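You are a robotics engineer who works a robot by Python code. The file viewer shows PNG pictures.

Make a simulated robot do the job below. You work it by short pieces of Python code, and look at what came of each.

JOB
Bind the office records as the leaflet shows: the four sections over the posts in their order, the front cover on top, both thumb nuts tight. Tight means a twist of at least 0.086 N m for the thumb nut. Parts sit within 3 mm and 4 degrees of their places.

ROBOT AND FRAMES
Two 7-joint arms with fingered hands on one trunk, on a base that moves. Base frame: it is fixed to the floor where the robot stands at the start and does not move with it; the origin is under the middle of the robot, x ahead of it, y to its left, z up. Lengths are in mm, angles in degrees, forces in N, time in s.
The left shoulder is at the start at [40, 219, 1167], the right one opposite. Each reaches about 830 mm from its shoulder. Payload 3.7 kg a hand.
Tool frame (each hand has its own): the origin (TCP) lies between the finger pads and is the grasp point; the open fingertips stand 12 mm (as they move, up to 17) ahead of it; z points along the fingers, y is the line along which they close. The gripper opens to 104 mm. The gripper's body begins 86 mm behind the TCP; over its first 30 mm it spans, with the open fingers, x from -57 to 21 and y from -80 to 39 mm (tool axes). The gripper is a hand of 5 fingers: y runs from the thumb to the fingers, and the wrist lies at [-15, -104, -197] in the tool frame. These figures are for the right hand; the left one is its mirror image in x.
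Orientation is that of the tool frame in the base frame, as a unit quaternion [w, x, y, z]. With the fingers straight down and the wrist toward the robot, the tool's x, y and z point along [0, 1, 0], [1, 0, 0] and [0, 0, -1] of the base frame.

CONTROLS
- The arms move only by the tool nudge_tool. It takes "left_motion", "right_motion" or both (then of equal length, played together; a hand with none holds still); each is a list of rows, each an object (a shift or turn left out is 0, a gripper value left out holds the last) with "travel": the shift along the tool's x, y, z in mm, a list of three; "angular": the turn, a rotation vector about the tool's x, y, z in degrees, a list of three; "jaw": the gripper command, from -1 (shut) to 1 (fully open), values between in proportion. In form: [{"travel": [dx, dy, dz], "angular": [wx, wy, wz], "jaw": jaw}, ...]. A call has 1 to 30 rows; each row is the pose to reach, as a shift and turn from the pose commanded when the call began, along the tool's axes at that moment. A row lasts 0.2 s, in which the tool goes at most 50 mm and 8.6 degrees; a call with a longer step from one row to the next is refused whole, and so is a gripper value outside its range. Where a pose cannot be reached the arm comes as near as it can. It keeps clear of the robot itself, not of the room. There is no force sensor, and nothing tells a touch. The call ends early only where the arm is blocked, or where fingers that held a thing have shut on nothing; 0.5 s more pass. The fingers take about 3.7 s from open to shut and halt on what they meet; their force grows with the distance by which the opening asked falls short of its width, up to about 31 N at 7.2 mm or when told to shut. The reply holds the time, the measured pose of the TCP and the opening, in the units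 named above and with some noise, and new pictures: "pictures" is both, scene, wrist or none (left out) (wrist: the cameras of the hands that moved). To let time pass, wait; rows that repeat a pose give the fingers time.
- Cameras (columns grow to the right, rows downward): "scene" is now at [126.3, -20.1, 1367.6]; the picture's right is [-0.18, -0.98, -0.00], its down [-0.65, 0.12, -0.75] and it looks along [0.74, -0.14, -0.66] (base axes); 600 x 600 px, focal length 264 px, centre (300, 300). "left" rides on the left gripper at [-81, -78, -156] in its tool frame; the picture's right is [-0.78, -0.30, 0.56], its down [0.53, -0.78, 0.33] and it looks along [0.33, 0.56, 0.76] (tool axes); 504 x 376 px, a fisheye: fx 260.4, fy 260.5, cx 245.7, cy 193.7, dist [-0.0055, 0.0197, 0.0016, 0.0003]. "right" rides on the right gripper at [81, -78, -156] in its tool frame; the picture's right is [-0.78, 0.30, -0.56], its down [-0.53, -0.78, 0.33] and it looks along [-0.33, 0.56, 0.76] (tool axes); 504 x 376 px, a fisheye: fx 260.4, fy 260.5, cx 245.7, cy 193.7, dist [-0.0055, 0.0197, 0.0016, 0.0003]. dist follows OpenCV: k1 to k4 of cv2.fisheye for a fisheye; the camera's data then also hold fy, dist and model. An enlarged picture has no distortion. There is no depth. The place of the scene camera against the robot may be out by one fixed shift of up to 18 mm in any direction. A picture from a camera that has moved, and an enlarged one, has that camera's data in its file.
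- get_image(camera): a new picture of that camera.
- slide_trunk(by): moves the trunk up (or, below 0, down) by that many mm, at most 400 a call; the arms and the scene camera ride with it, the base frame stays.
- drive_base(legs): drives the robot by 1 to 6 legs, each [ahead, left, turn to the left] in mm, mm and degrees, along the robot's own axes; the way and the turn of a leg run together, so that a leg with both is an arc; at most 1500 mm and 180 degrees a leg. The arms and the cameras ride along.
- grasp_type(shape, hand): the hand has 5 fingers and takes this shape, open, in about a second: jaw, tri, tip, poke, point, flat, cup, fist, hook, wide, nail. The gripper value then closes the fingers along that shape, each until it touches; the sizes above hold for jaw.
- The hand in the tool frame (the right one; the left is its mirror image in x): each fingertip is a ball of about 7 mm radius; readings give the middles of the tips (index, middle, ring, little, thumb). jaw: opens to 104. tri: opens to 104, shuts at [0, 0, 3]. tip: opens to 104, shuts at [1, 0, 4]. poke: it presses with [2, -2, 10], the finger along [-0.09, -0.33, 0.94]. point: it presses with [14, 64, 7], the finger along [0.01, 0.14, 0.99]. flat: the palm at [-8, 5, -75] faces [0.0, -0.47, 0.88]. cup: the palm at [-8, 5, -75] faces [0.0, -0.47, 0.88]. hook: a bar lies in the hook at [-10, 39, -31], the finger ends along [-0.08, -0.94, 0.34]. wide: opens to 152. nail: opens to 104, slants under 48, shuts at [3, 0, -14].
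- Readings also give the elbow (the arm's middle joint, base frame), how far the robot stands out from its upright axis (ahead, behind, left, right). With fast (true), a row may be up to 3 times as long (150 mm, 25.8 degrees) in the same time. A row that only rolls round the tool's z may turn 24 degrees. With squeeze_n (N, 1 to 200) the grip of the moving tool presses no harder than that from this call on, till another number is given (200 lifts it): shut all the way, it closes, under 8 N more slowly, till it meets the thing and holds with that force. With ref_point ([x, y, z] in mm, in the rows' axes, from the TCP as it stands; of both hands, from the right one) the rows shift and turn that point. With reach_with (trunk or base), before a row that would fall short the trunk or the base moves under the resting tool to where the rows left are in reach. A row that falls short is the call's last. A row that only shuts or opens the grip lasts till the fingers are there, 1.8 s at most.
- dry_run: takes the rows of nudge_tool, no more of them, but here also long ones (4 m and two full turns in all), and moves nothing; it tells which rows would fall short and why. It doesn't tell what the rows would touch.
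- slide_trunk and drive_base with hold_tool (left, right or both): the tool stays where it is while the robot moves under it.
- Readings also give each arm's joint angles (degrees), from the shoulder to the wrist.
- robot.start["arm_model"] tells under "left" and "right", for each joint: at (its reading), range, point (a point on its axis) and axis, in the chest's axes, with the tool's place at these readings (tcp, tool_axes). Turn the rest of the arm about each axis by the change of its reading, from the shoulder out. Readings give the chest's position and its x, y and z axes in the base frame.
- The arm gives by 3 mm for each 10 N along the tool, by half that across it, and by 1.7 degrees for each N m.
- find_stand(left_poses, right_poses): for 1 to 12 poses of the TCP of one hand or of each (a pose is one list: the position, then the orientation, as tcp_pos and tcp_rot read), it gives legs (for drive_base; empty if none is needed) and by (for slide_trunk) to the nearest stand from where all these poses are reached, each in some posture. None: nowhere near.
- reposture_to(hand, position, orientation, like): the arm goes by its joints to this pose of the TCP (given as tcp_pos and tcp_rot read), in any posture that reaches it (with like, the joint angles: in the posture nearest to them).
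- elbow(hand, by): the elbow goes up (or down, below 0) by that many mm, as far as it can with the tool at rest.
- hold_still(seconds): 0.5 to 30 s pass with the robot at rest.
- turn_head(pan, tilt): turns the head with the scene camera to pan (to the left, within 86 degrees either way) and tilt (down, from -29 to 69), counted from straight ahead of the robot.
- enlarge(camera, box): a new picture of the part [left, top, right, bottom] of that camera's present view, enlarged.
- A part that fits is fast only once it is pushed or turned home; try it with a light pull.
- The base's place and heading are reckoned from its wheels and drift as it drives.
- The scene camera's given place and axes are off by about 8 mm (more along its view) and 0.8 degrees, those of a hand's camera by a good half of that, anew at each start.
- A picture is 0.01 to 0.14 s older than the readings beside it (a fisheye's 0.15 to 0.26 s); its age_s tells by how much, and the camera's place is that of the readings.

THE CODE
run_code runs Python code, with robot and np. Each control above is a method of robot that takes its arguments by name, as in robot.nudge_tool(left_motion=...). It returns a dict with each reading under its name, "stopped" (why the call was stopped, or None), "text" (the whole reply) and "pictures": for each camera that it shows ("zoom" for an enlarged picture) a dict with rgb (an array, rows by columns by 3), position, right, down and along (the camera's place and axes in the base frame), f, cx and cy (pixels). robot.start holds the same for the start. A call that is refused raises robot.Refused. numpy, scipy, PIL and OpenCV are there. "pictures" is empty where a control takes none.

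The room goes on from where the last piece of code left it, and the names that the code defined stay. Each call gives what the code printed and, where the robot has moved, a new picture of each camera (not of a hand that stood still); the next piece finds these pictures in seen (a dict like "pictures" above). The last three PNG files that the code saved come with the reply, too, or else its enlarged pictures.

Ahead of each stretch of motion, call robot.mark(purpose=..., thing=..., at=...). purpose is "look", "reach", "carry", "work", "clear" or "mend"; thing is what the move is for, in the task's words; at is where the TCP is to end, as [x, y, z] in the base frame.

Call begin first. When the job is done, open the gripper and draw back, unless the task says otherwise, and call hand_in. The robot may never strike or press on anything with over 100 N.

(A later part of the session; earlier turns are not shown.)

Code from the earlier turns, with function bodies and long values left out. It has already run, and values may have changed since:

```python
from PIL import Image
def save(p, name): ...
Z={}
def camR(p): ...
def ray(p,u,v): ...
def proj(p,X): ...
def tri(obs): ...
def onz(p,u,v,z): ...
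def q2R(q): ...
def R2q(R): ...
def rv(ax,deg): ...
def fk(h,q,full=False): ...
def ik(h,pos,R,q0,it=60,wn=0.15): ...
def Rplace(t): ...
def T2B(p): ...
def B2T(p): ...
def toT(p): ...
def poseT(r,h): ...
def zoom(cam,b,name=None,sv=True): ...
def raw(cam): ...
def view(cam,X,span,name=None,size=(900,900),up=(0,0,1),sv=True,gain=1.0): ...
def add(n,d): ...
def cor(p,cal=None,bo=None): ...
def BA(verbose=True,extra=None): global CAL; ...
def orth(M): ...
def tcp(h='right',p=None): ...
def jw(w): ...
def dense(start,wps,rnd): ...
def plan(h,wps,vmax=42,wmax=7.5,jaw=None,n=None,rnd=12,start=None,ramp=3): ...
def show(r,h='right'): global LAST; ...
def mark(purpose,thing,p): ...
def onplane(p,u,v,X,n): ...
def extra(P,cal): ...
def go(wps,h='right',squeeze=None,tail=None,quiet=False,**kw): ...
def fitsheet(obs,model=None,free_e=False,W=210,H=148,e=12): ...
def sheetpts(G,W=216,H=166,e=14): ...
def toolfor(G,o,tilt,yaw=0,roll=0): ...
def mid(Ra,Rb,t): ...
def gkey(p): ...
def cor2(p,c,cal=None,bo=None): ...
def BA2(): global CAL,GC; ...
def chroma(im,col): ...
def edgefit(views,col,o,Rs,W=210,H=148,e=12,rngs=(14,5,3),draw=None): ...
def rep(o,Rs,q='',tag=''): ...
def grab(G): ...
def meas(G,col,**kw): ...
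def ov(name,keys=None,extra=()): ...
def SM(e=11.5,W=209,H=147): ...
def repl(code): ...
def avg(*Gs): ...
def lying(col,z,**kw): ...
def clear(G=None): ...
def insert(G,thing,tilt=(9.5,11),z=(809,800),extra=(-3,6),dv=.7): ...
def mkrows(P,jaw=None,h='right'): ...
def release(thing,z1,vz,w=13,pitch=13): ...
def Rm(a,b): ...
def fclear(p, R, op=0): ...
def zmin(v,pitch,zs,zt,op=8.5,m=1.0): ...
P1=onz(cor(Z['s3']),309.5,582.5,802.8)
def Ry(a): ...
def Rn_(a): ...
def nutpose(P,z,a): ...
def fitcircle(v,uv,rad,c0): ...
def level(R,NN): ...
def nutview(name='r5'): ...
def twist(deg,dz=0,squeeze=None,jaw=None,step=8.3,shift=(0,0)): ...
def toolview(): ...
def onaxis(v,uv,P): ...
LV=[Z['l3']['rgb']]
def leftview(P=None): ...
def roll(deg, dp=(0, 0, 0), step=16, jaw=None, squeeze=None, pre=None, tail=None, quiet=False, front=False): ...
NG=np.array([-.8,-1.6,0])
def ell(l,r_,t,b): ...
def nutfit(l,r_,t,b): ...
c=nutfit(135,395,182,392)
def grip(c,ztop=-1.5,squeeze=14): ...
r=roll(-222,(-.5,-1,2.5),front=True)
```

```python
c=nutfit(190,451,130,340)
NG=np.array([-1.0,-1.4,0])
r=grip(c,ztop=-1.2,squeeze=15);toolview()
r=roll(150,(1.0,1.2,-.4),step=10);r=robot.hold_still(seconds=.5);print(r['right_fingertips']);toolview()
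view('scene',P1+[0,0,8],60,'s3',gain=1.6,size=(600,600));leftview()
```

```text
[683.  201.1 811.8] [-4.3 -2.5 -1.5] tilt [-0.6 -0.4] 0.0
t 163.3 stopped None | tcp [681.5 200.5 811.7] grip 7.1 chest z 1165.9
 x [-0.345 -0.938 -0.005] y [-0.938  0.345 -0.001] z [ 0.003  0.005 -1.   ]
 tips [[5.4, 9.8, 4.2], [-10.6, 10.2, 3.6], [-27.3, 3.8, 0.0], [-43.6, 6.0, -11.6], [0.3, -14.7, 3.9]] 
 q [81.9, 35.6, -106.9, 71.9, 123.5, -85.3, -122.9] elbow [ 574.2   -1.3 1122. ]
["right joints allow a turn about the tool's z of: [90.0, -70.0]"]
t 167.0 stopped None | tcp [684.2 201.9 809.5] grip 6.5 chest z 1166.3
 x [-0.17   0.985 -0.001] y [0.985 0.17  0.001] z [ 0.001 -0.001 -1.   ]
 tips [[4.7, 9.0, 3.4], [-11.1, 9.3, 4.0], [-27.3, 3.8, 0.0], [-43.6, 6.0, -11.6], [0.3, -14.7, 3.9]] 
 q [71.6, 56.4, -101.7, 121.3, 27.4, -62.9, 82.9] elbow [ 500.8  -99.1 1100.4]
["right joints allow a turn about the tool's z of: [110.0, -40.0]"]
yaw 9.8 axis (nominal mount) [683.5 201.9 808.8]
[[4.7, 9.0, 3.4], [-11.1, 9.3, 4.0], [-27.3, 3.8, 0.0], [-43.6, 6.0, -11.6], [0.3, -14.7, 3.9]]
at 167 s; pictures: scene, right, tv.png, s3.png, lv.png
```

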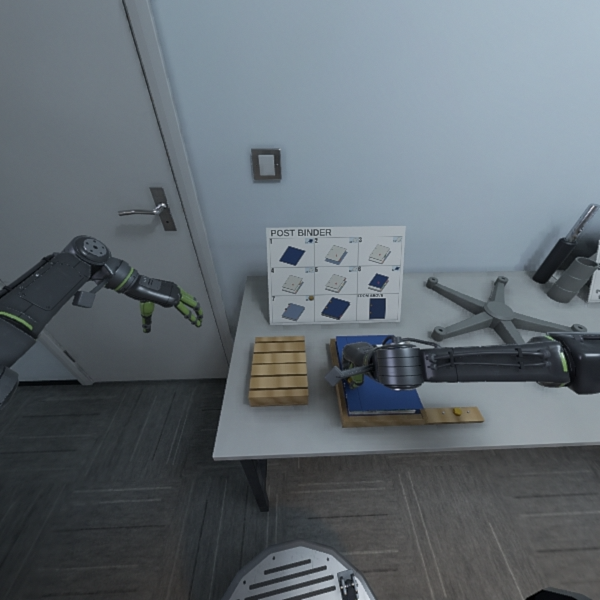

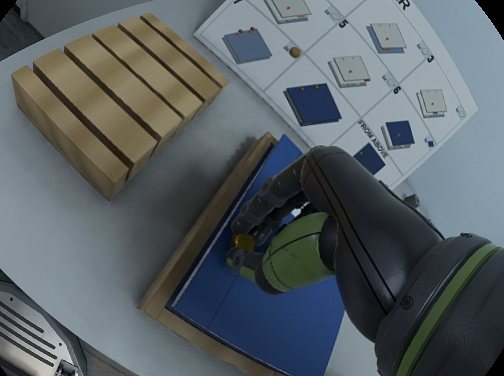

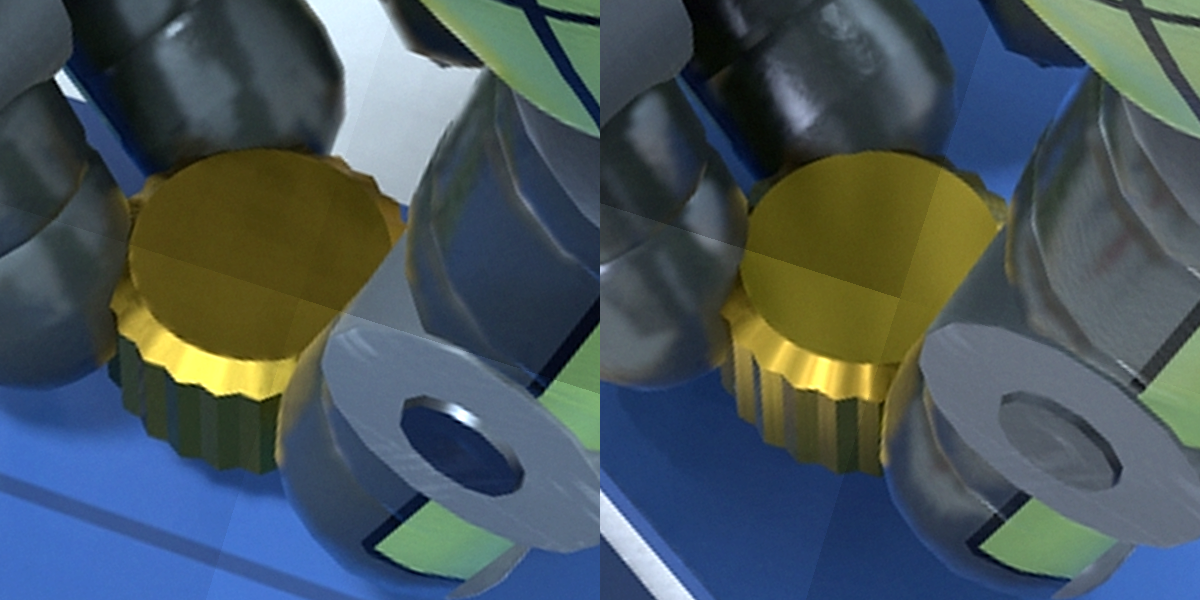

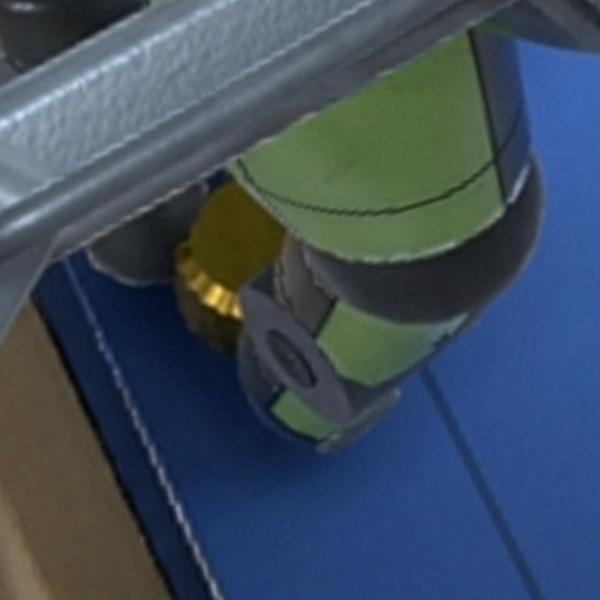

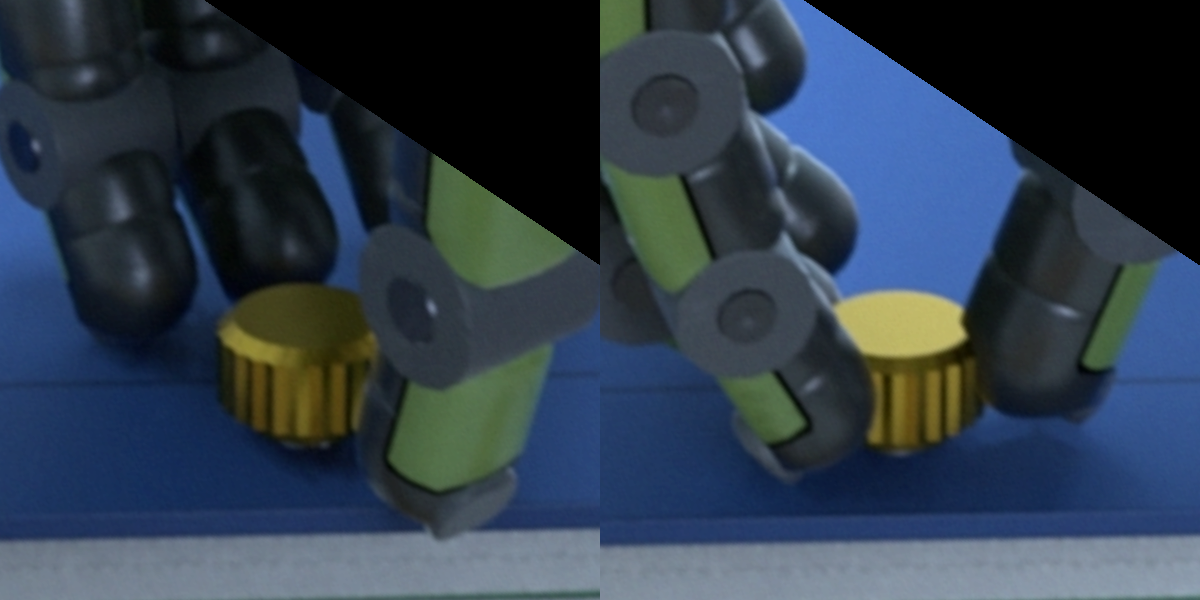

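```python
r=roll(67,(-.5,-.8,-.2),step=10);r=robot.hold_still(seconds=.5);print(r['right_fingertips']);toolview();leftview()
```

```text
t 169.8 stopped None | tcp [683.  199.3 809.6] grip 6.5 chest z 1165.9
 x [ 0.842  0.54  -0.   ] y [ 0.54  -0.842 -0.002] z [-0.001  0.002 -1.   ]
 tips [[6.0, 8.7, 4.5], [-10.9, 9.9, 3.9], [-27.3, 3.8, 0.0], [-43.6, 6.0, -11.6], [0.3, -14.7, 3.9]] 
 q [63.5, 35.9, -87.8, 108.4, 39.8, -111.4, 135.2] elbow [ 551.9   -5.9 1047.1]
["right joints allow a turn about the tool's z of: [40.0, -110.0]"]
yaw -57.3 axis (nominal mount) [682.8 200.  808.9]
[[6.0, 8.7, 4.5], [-9.6, 9.8, 3.3], [-27.3, 3.8, 0.0], [-43.6, 6.0, -11.6], [0.3, -14.7, 3.9]]
at 170 s; pictures: scene, right, tv.png, lv.png
```

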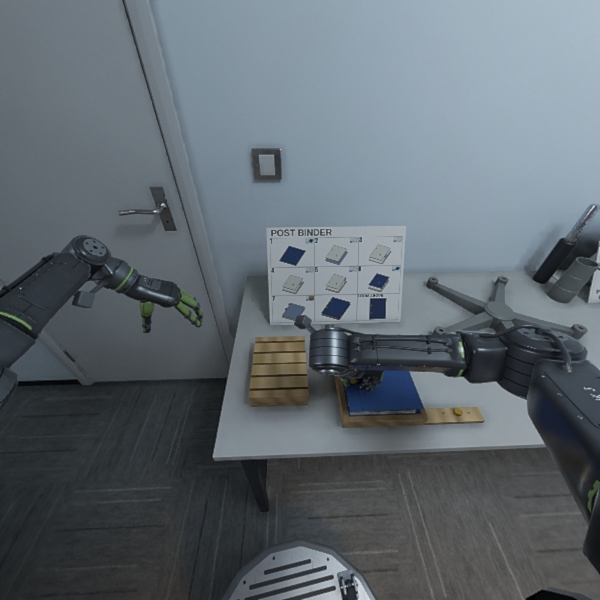

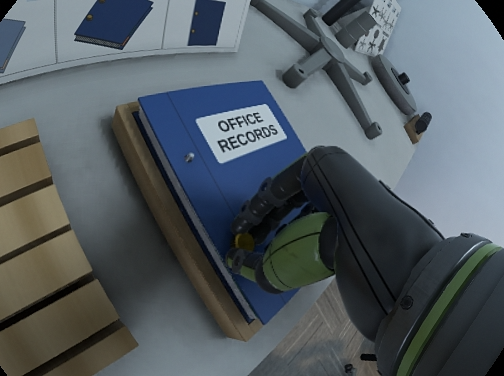

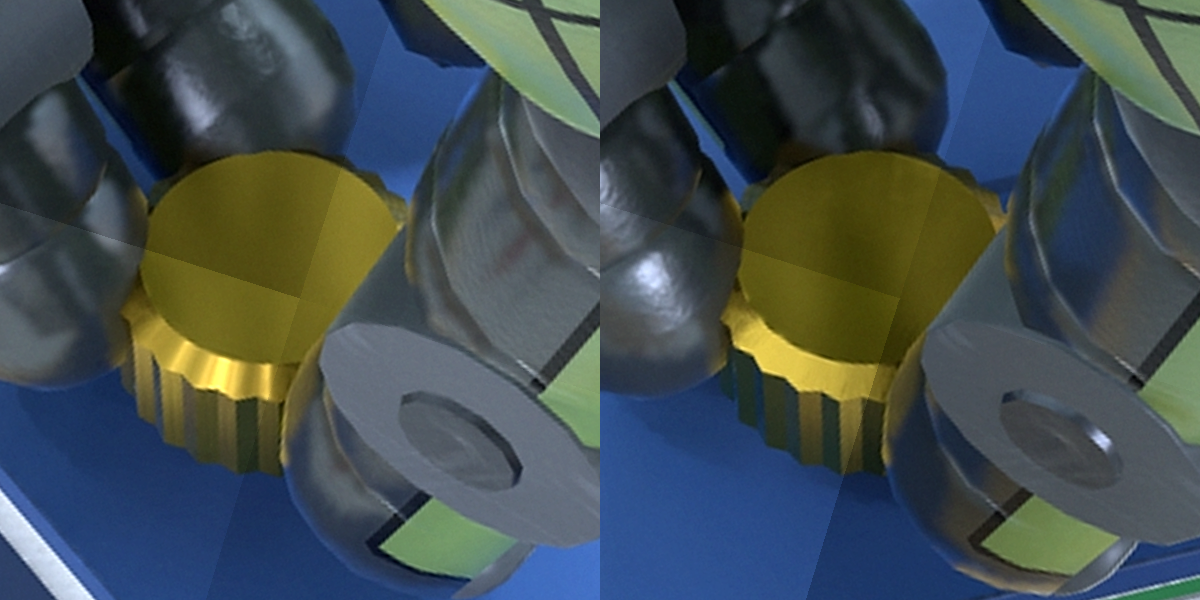

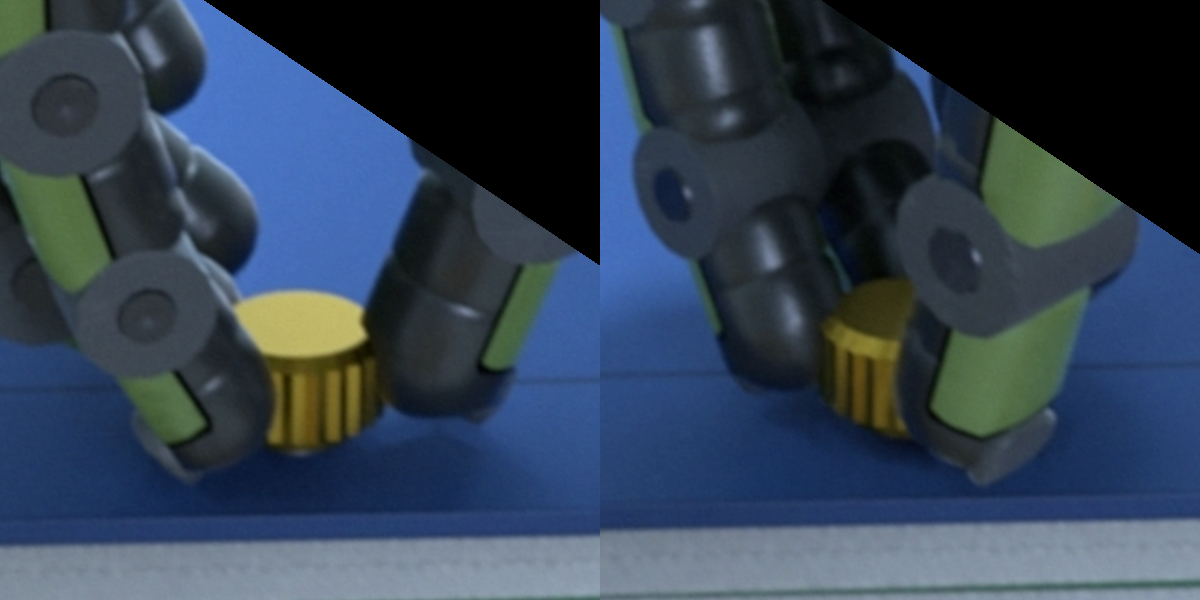

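```python
r=roll(-217,(0,0,1.5),front=True,pre=[jw(32)]);toolview()
```

```text
t 175.2 stopped None | tcp [681.8 200.8 812.1] grip 31.8 chest z 1166.0
 x [-0.345 -0.938 -0.006] y [-0.938  0.345 -0.004] z [ 0.006  0.004 -1.   ]
 tips [[6.3, 22.7, 4.1], [-11.7, 22.6, 4.3], [-26.4, 23.6, -0.2], [-44.0, 25.9, -11.9], [-0.2, -24.0, 3.3]] 
 q [81.0, 35.9, -105.0, 72.1, 122.1, -86.1, -122.2] elbow [ 573.6   -3.9 1119. ]
["right joints allow a turn about the tool's z of: [90.0, -70.0]"]
yaw 159.8 axis (nominal mount) [682.4 200.3 811.4]
at 175 s; pictures: scene, right, tv.png
```

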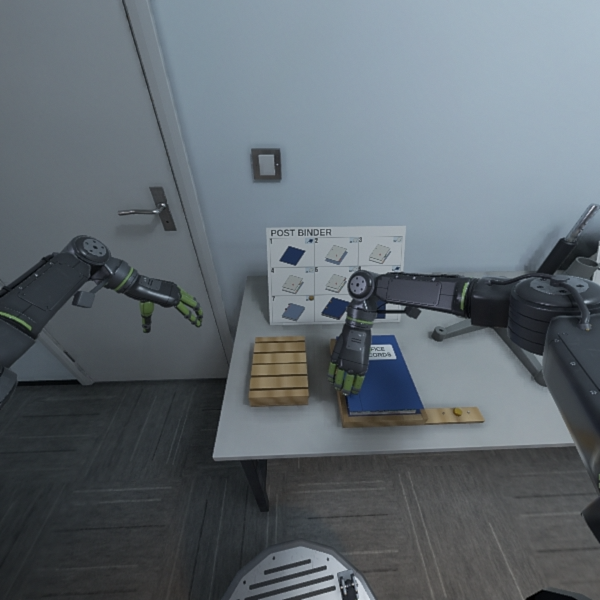

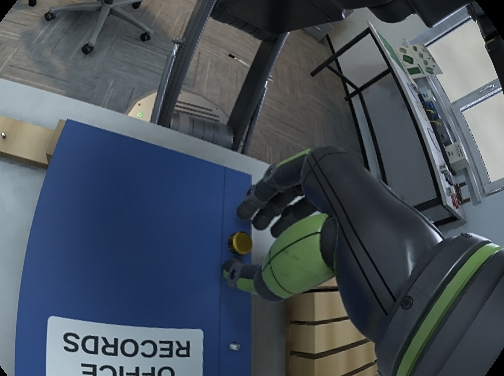

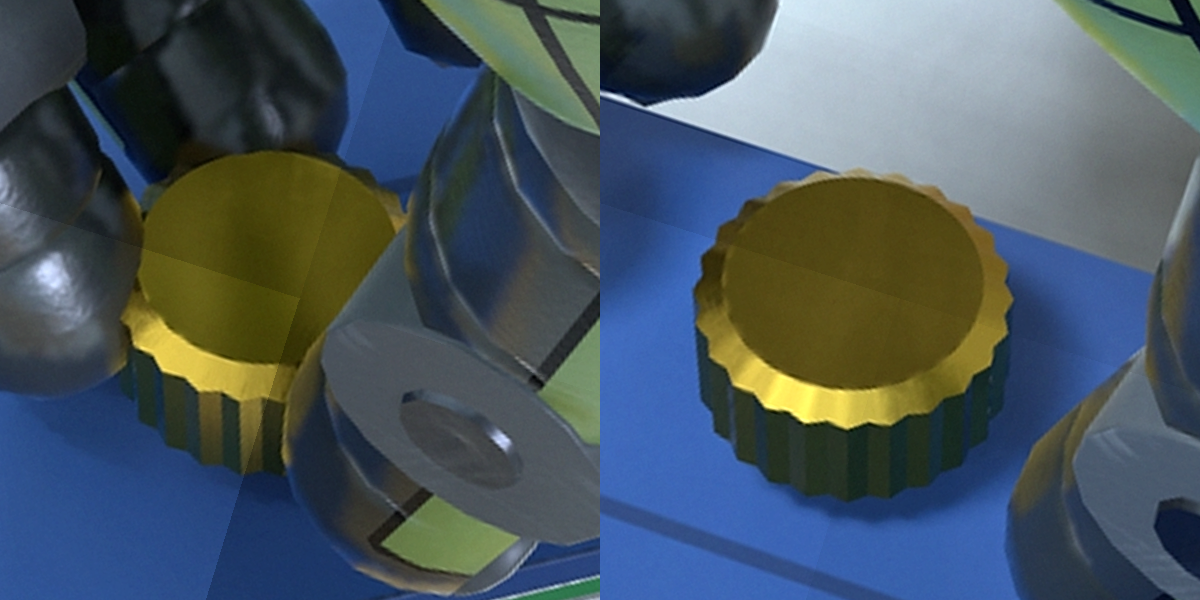

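```python
c=nutfit(124,384,177,388)
r=grip(c,ztop=-1.2,squeeze=15);toolview()
r=roll(112,(0,0,-.3),step=10);toolview()
view('scene',P1+[0,0,8],60,'s3',gain=1.6,size=(600,600));
```

```text
[682.8 200.9 811.4] [-0.5 -0.9  0.7] tilt [0.1 0.2] 0.0
t 177.7 stopped None | tcp [681.  200.6 808.7] grip 9.7 chest z 1165.8
 x [-0.347 -0.938 -0.005] y [-0.938  0.347 -0.004] z [ 0.005  0.003 -1.   ]
 tips [[6.4, 8.0, 3.6], [-11.0, 10.3, 4.1], [-27.6, 2.8, 1.3], [-43.0, 5.6, -11.9], [1.4, -16.6, 2.6]] 
 q [80.7, 35.9, -105.0, 72.0, 122.0, -86.0, -122.3] elbow [ 573.4   -5.5 1118. ]
["right joints allow a turn about the tool's z of: [90.0, -70.0]"]
t 181.0 stopped None | tcp [682.1 202.4 809.2] grip 7.4 chest z 1165.5
 x [-0.744  0.668 -0.003] y [0.668 0.744 0.008] z [ 0.008  0.004 -1.   ]
 tips [[5.4, 8.9, 3.7], [-10.1, 9.4, 3.8], [-27.6, 2.8, 1.3], [-43.0, 5.6, -11.9], [1.5, -15.5, 3.4]] 
 q [82.5, 61.4, -113.0, 113.8, 52.7, -30.0, 31.6] elbow [ 490.4 -115.6 1138.8]
["right joints allow a turn about the tool's z of: [140.0, -10.0]"]
yaw 48.1 axis (nominal mount) [681.5 202.  808.5]
at 181 s; pictures: scene, right, tv.png, s3.png
```

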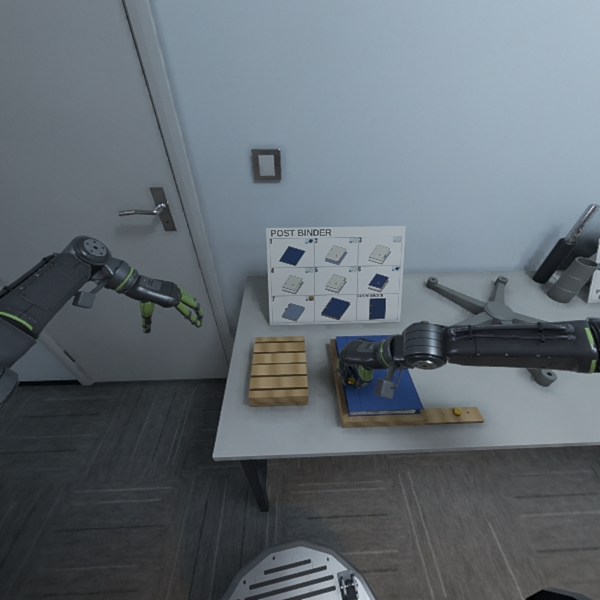

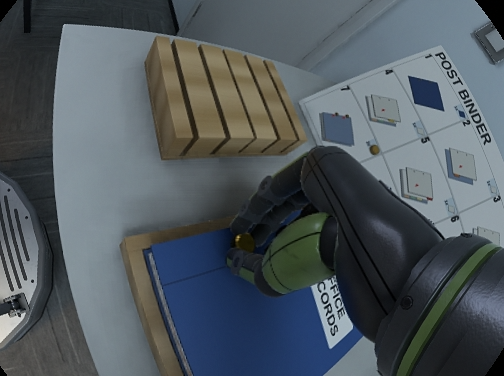

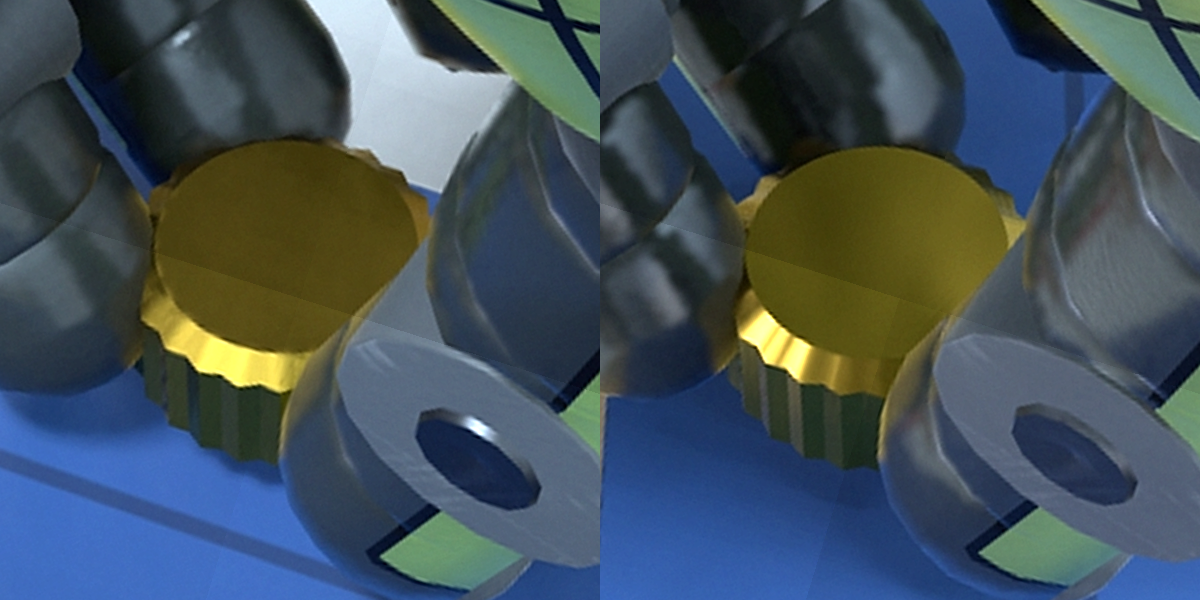

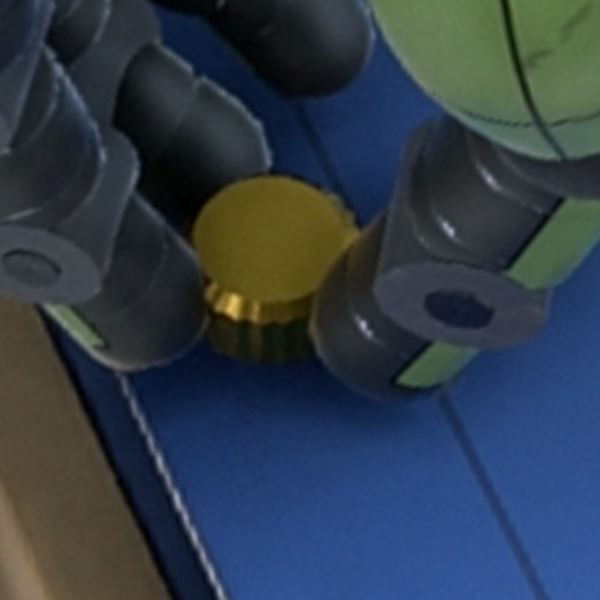

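```python
SV=[Z['s3']['rgb']]
def sceneview(P=None):
    P=P1 if P is None else P
    v=view('scene',P+[0,0,8],60,'s3',gain=1.6,size=(600,600),sv=False);SV.append(v['rgb']);Image.fromarray(np.hstack(SV[-2:])).save('sv.png')
r=roll(5,step=8);r=robot.hold_still(seconds=.5);print(r['right_fingertips']);toolview();sceneview()
```

```text
t 181.9 stopped None | tcp [683.5 202.2 810.2] grip 8.1 chest z 1165.5
 x [-0.681  0.732 -0.   ] y [0.732 0.681 0.004] z [ 0.003  0.002 -1.   ]
 tips [[5.4, 8.9, 3.7], [-10.1, 9.4, 3.8], [-27.6, 2.8, 1.3], [-43.0, 5.6, -11.9], [0.3, -16.2, 2.9]] 
 q [79.9, 61.5, -110.0, 115.2, 46.7, -34.0, 40.5] elbow [ 489.1 -117.4 1130.9]
["right joints allow a turn about the tool's z of: [140.0, -10.0]"]
yaw 42.9 axis (nominal mount) [682.9 201.9 809.5]
[[5.4, 8.9, 3.7], [-12.8, 9.0, 3.6], [-27.6, 2.8, 1.3], [-43.0, 5.6, -11.9], [-0.9, -15.4, 2.0]]
at 182 s; pictures: scene, right, tv.png, sv.png
```

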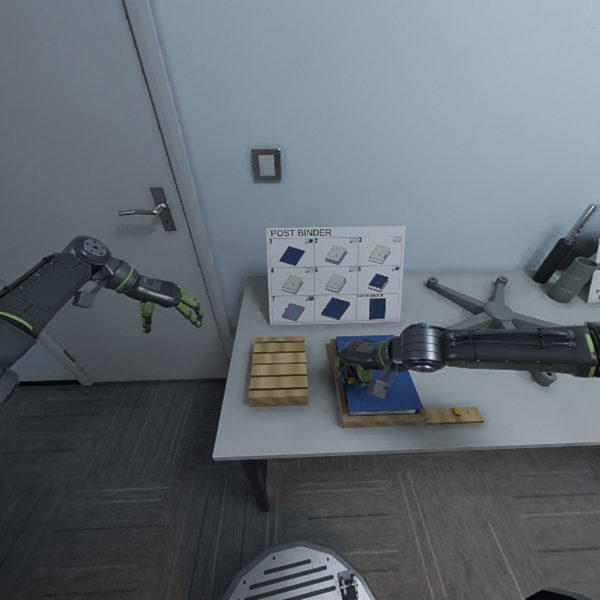

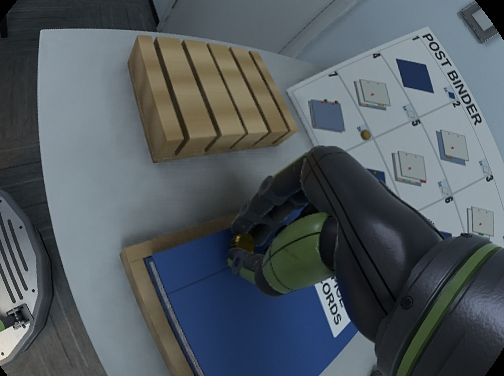

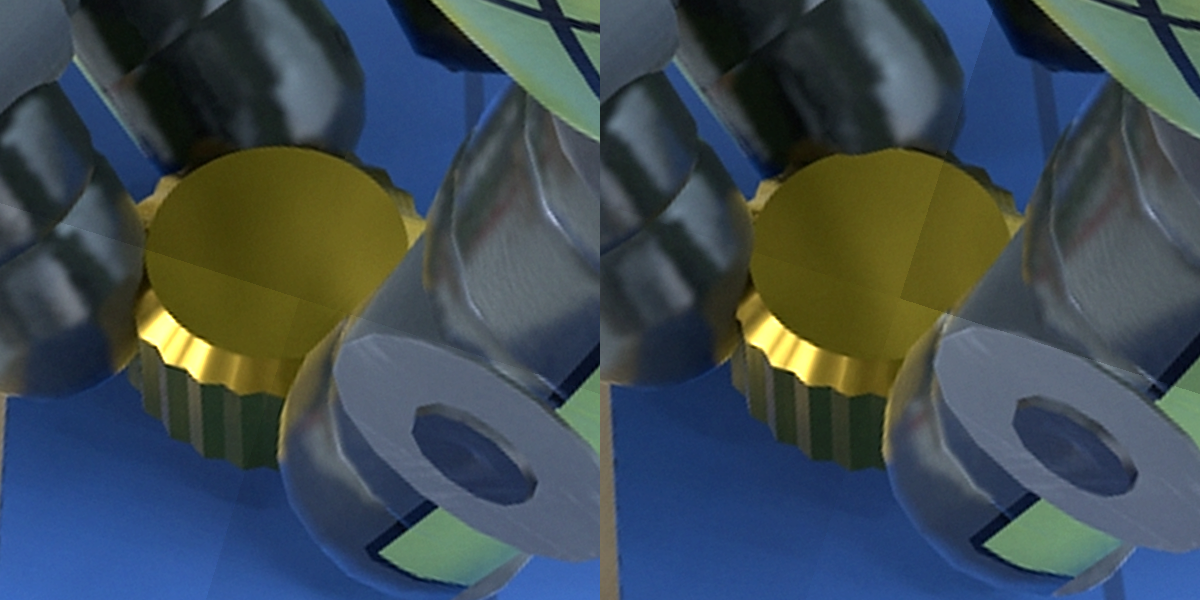

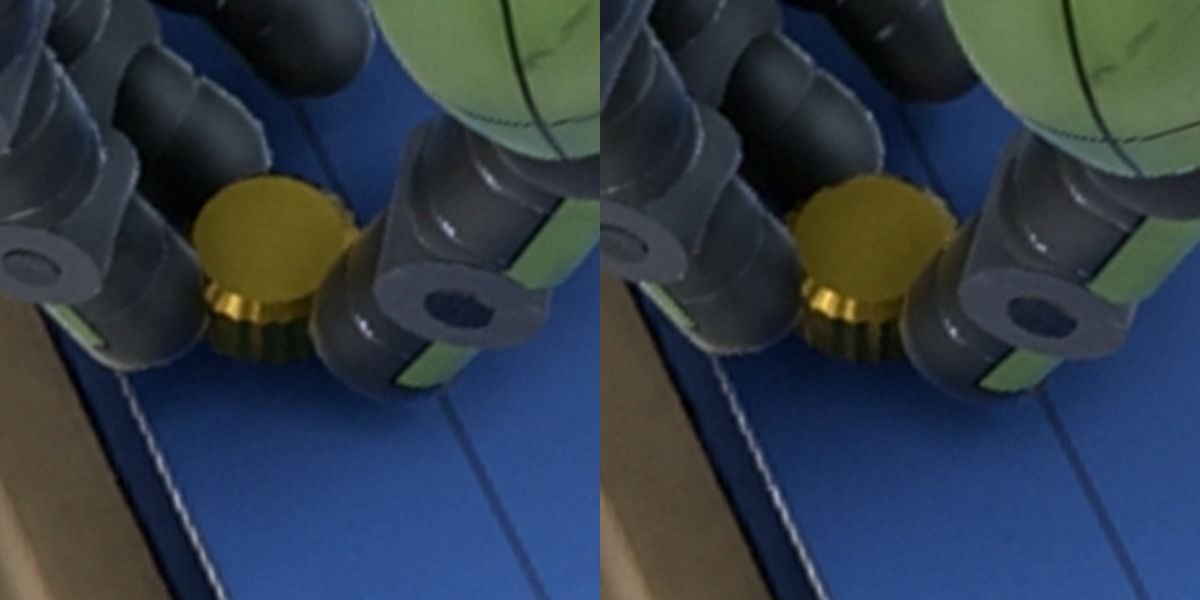

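```python
r=roll(97,(-.5,-1,-.4),step=10);r=robot.hold_still(seconds=.5);print(r['right_fingertips']);toolview();leftview()
```

```text
t 185.3 stopped None | tcp [683.2 199.3 808.6] grip 7.7 chest z 1167.6
 x [0.81  0.587 0.001] y [ 0.587 -0.81  -0.003] z [-0.001  0.003 -1.   ]
 tips [[5.4, 8.9, 3.7], [-10.9, 9.3, 4.3], [-27.6, 2.8, 1.3], [-43.0, 5.6, -11.9], [0.2, -16.1, 3.2]] 
 q [62.6, 36.7, -87.4, 109.7, 37.7, -110.3, 132.3] elbow [ 547.2  -12.2 1045.2]
["right joints allow a turn about the tool's z of: [40.0, -110.0]"]
yaw -54.1 axis (nominal mount) [683.  200.  807.9]
[[5.9, 9.1, 3.1], [-10.9, 9.3, 4.3], [-27.6, 2.8, 1.3], [-43.0, 5.6, -11.9], [0.0, -15.1, 3.5]]
at 186 s; pictures: scene, right, tv.png, lv.png
```

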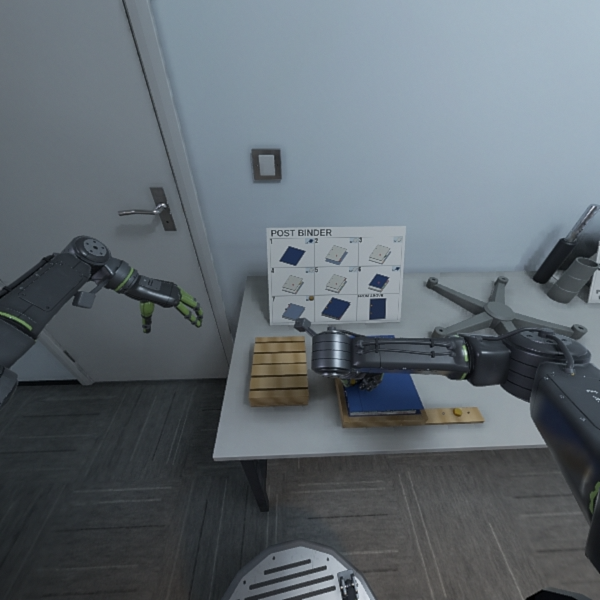

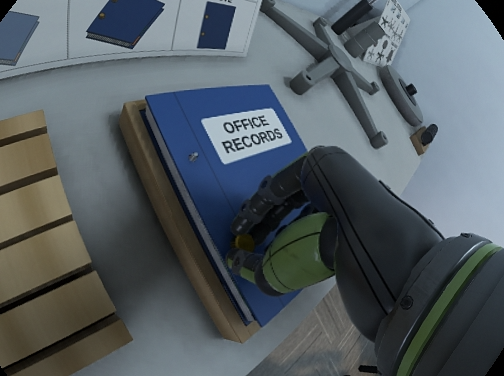

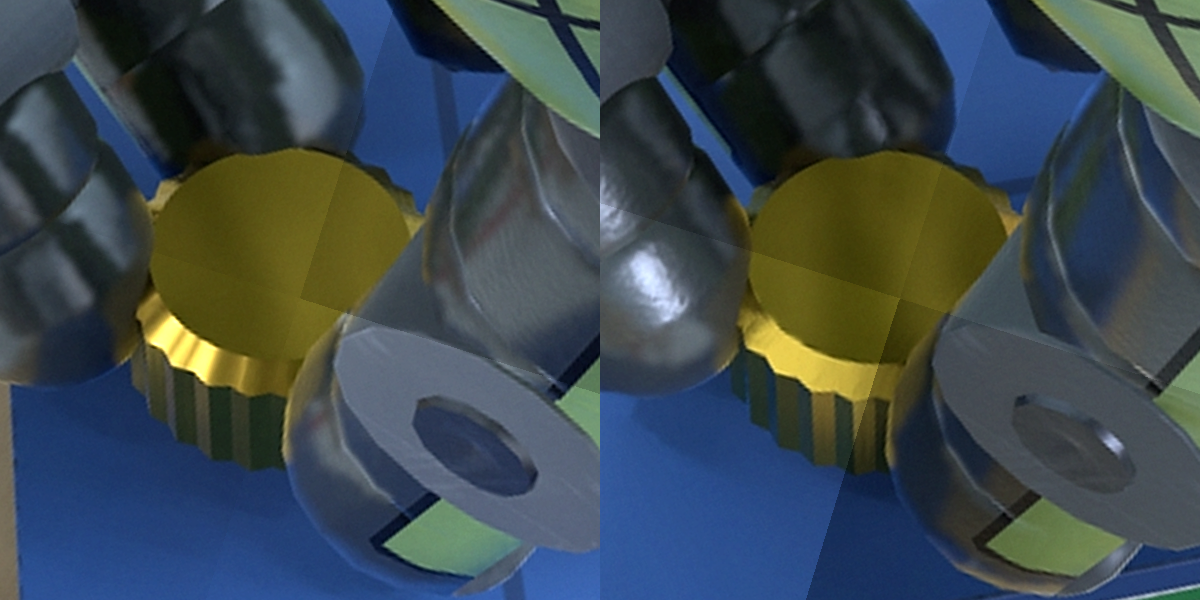

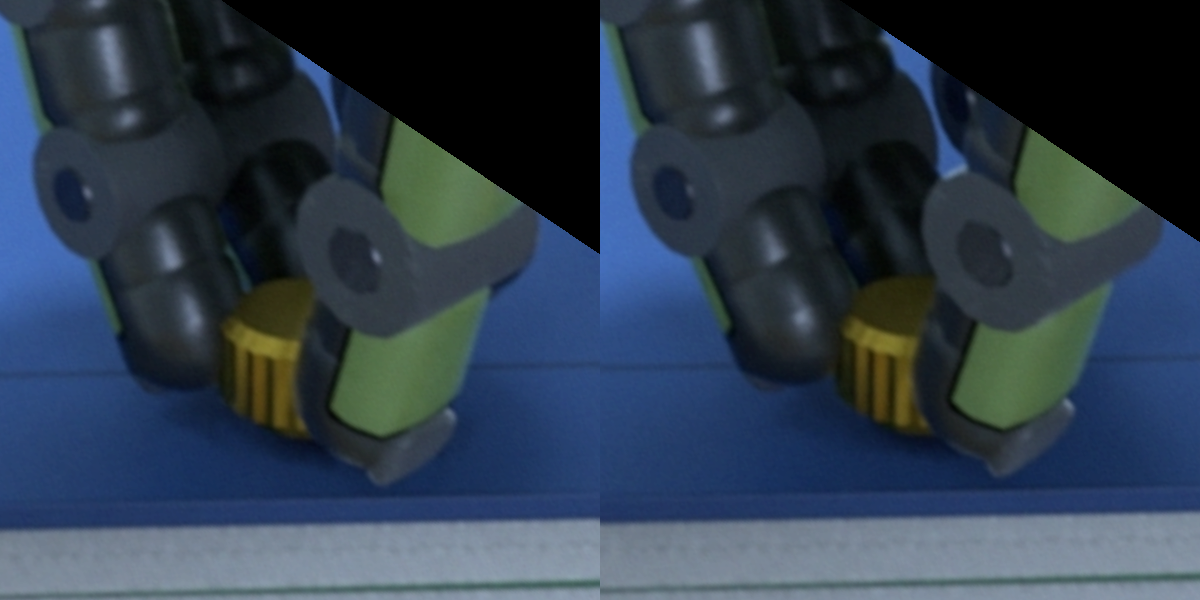

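```python
view('scene',[618,-30,760],110,'s4',size=(700,700),gain=1.4)
print(robot.dry_run(right_motion=[{'angular':[0,0,-a]} for a in range(17,256,17)]+[{'angular':[0,0,-255+a]} for a in range(20,281,20)])['text'])
```

```text
every row is in reach
right fingertips at the last pose, as now bent (base frame): [[699.0, -163.0, 807.0], [682.0, -158.0, 805.0], [669.0, -147.0, 808.0], [653.0, -145.0, 821.0], [700.0, -138.0, 807.0]]
at 186 s; pictures: scene, s4.png
```

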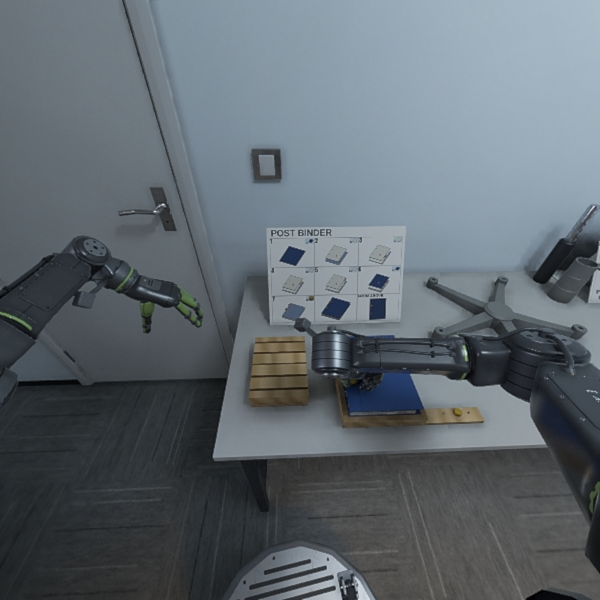

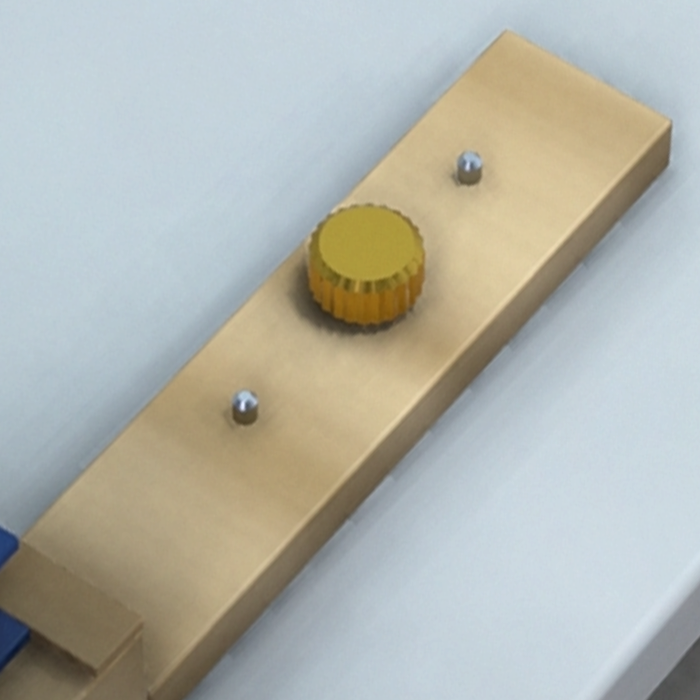

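```python
r=roll(-224,(0,0,1.0),front=True,pre=[jw(30)]);toolview()
```

```text
t 191.4 stopped None | tcp [679.8 201.4 810.2] grip 32.1 chest z 1167.5
 x [-0.177 -0.984 -0.002] y [-0.984  0.177  0.001] z [-0.001  0.002 -1.   ]
 tips [[6.5, 21.3, 3.7], [-11.7, 22.3, 4.0], [-28.0, 23.4, -0.3], [-41.9, 25.0, -11.1], [0.2, -23.1, 2.3]] 
 q [79.5, 33.3, -103.1, 70.1, 117.9, -91.7, -128.7] elbow [ 577.7   13.2 1111.2]
["right joints allow a turn about the tool's z of: [100.0, -60.0]"]
yaw 169.8 axis (nominal mount) [680.5 201.1 809.5]
at 191 s; pictures: scene, right, tv.png
```

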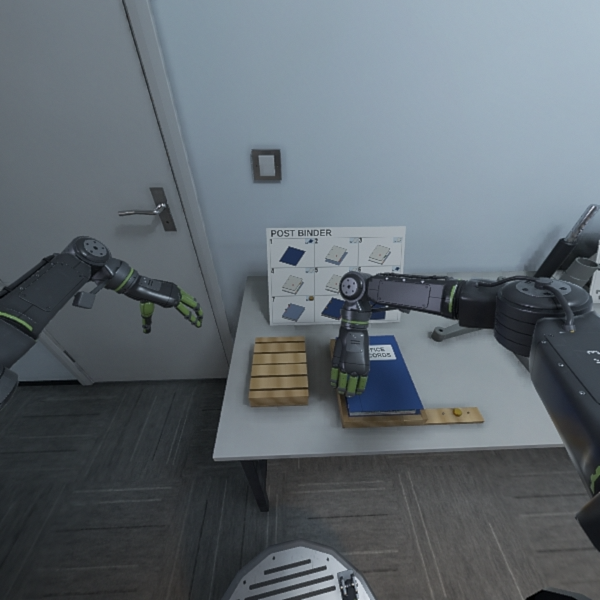

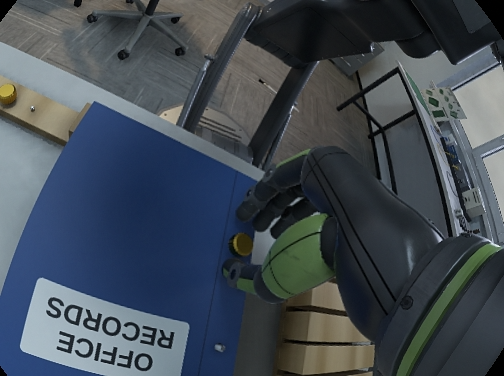

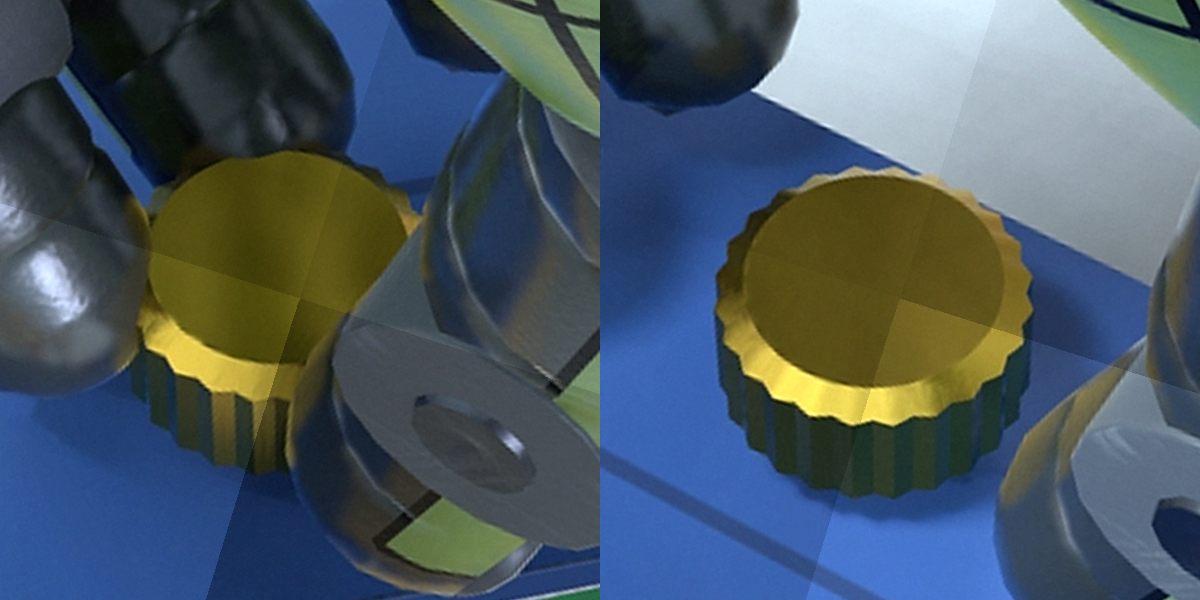

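```python
c=nutfit(143,404,176,387)
r=grip(c,ztop=-0.8,squeeze=15);toolview()
r=roll(127,(0,0,-.3),step=10);toolview();sceneview()
```

```text
[681.9 202.  810.2] [-0.9 -1.9  0. ] tilt [0.  0.5] 0.0
t 193.3 stopped None | tcp [683.7 199.  810.5] grip 16.9 chest z 1167.6
 x [-0.18  -0.984 -0.001] y [-0.984  0.18  -0.002] z [ 0.002  0.001 -1.   ]
 tips [[6.5, 11.9, 3.2], [-11.2, 14.4, 3.2], [-26.5, 13.7, 0.4], [-42.0, 14.4, -11.8], [1.2, -11.3, 2.0]] 
 q [79.6, 33.3, -103.0, 69.8, 117.8, -91.7, -128.9] elbow [ 576.5    8.9 1113.1]
["right joints allow a turn about the tool's z of: [100.0, -60.0]"]
t 196.8 stopped None | tcp [681.2 200.5 809.3] grip 14.8 chest z 1166.3
 x [-0.682  0.731  0.003] y [0.731 0.682 0.001] z [-0.002  0.003 -1.   ]
 tips [[6.5, 11.9, 3.2], [-11.0, 13.7, 3.6], [-26.6, 11.7, 0.9], [-41.6, 12.1, -12.5], [1.9, -11.1, 2.2]] 
 q [79.8, 61.8, -110.1, 115.3, 47.1, -33.8, 40.0] elbow [ 486.6 -114.8 1132.7]
["right joints allow a turn about the tool's z of: [140.0, -10.0]"]
yaw 43.0 axis (nominal mount) [680.5 200.1 808.6]
at 197 s; pictures: scene, right, tv.png, sv.png
```

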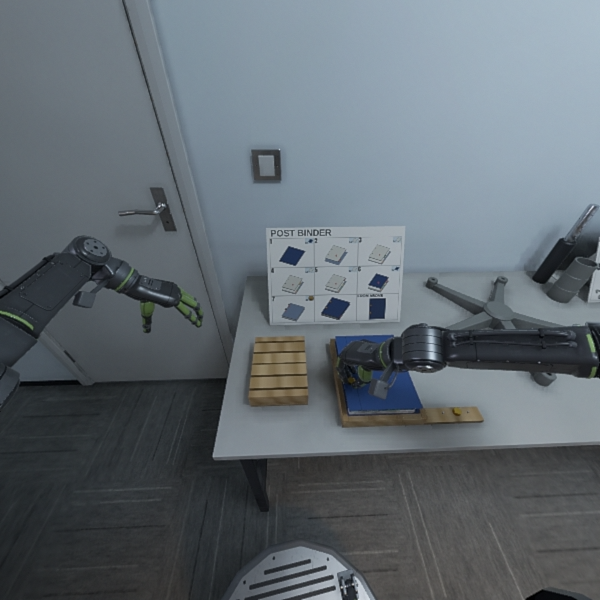

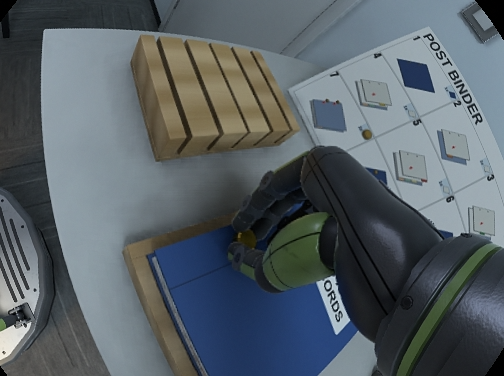

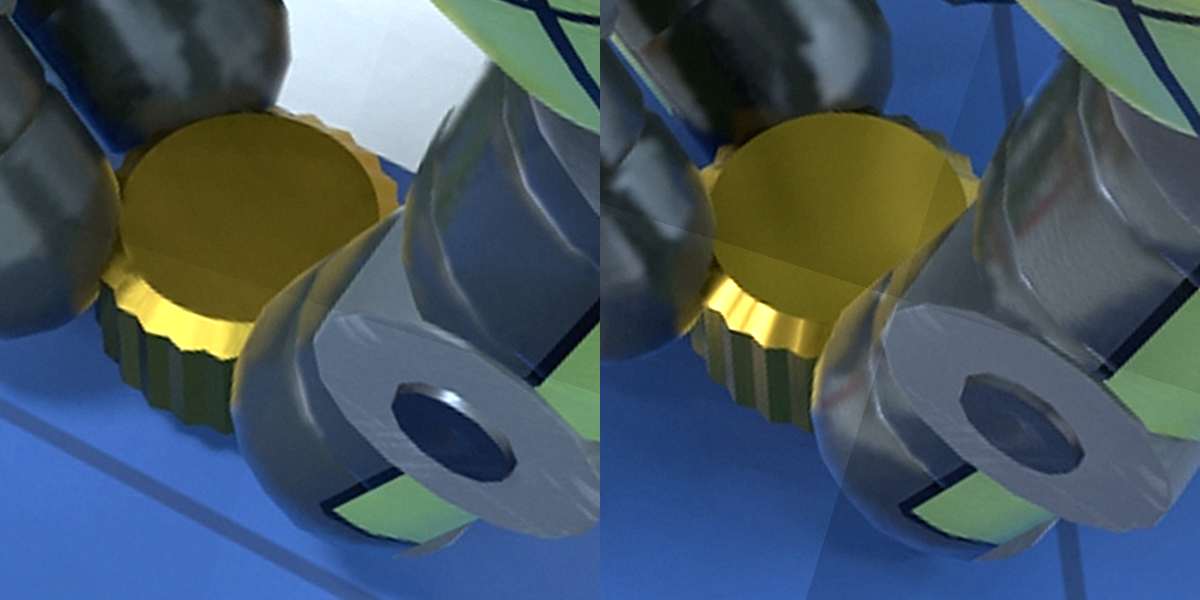

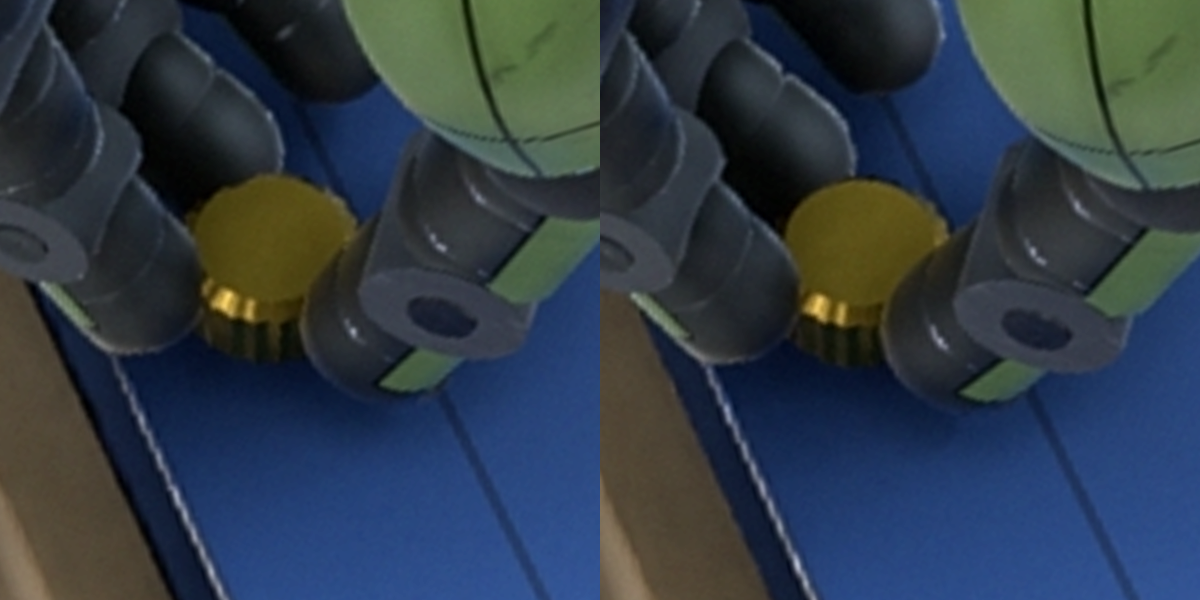

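```python
def circ(r):
    t=np.array(r['right_fingertips'])[[0,1,4],:2];A=2*(t[1:]-t[0]);b=(t[1:]**2).sum(1)-(t[0]**2).sum();c=np.linalg.solve(A,b);print('centre',c,'radius',round(float(np.linalg.norm(t[0]-c)),1));return np.r_[c,0]
AX0=np.array([-1.6,-1.6,0.]);AX=circ(r)
r=roll(97,(0,-1,-.3),step=10);r=robot.hold_still(seconds=.5);print(r['right_fingertips']);toolview();leftview()
```

```text
centre [-3.4  1.9] radius 14.0
t 199.5 stopped None | tcp [683.5 203.8 809. ] grip 15.2 chest z 1166.8
 x [0.805 0.593 0.002] y [ 0.593 -0.805 -0.008] z [-0.003  0.008 -1.   ]
 tips [[4.0, 11.2, 2.3], [-11.4, 14.1, 2.8], [-26.6, 11.7, 0.9], [-41.6, 12.1, -12.5], [-0.3, -10.9, 1.9]] 
 q [61.9, 36.2, -86.3, 109.0, 37.2, -110.3, 131.1] elbow [ 547.3   -8.8 1038.6]
["right joints allow a turn about the tool's z of: [40.0, -110.0]"]
yaw -53.6 axis (nominal mount) [683.9 200.6 808.3]
[[4.0, 11.2, 2.3], [-11.4, 14.1, 2.8], [-26.6, 11.7, 0.9], [-41.6, 12.1, -12.5], [-0.3, -10.9, 1.9]]
at 200 s; pictures: scene, right, tv.png, lv.png
```

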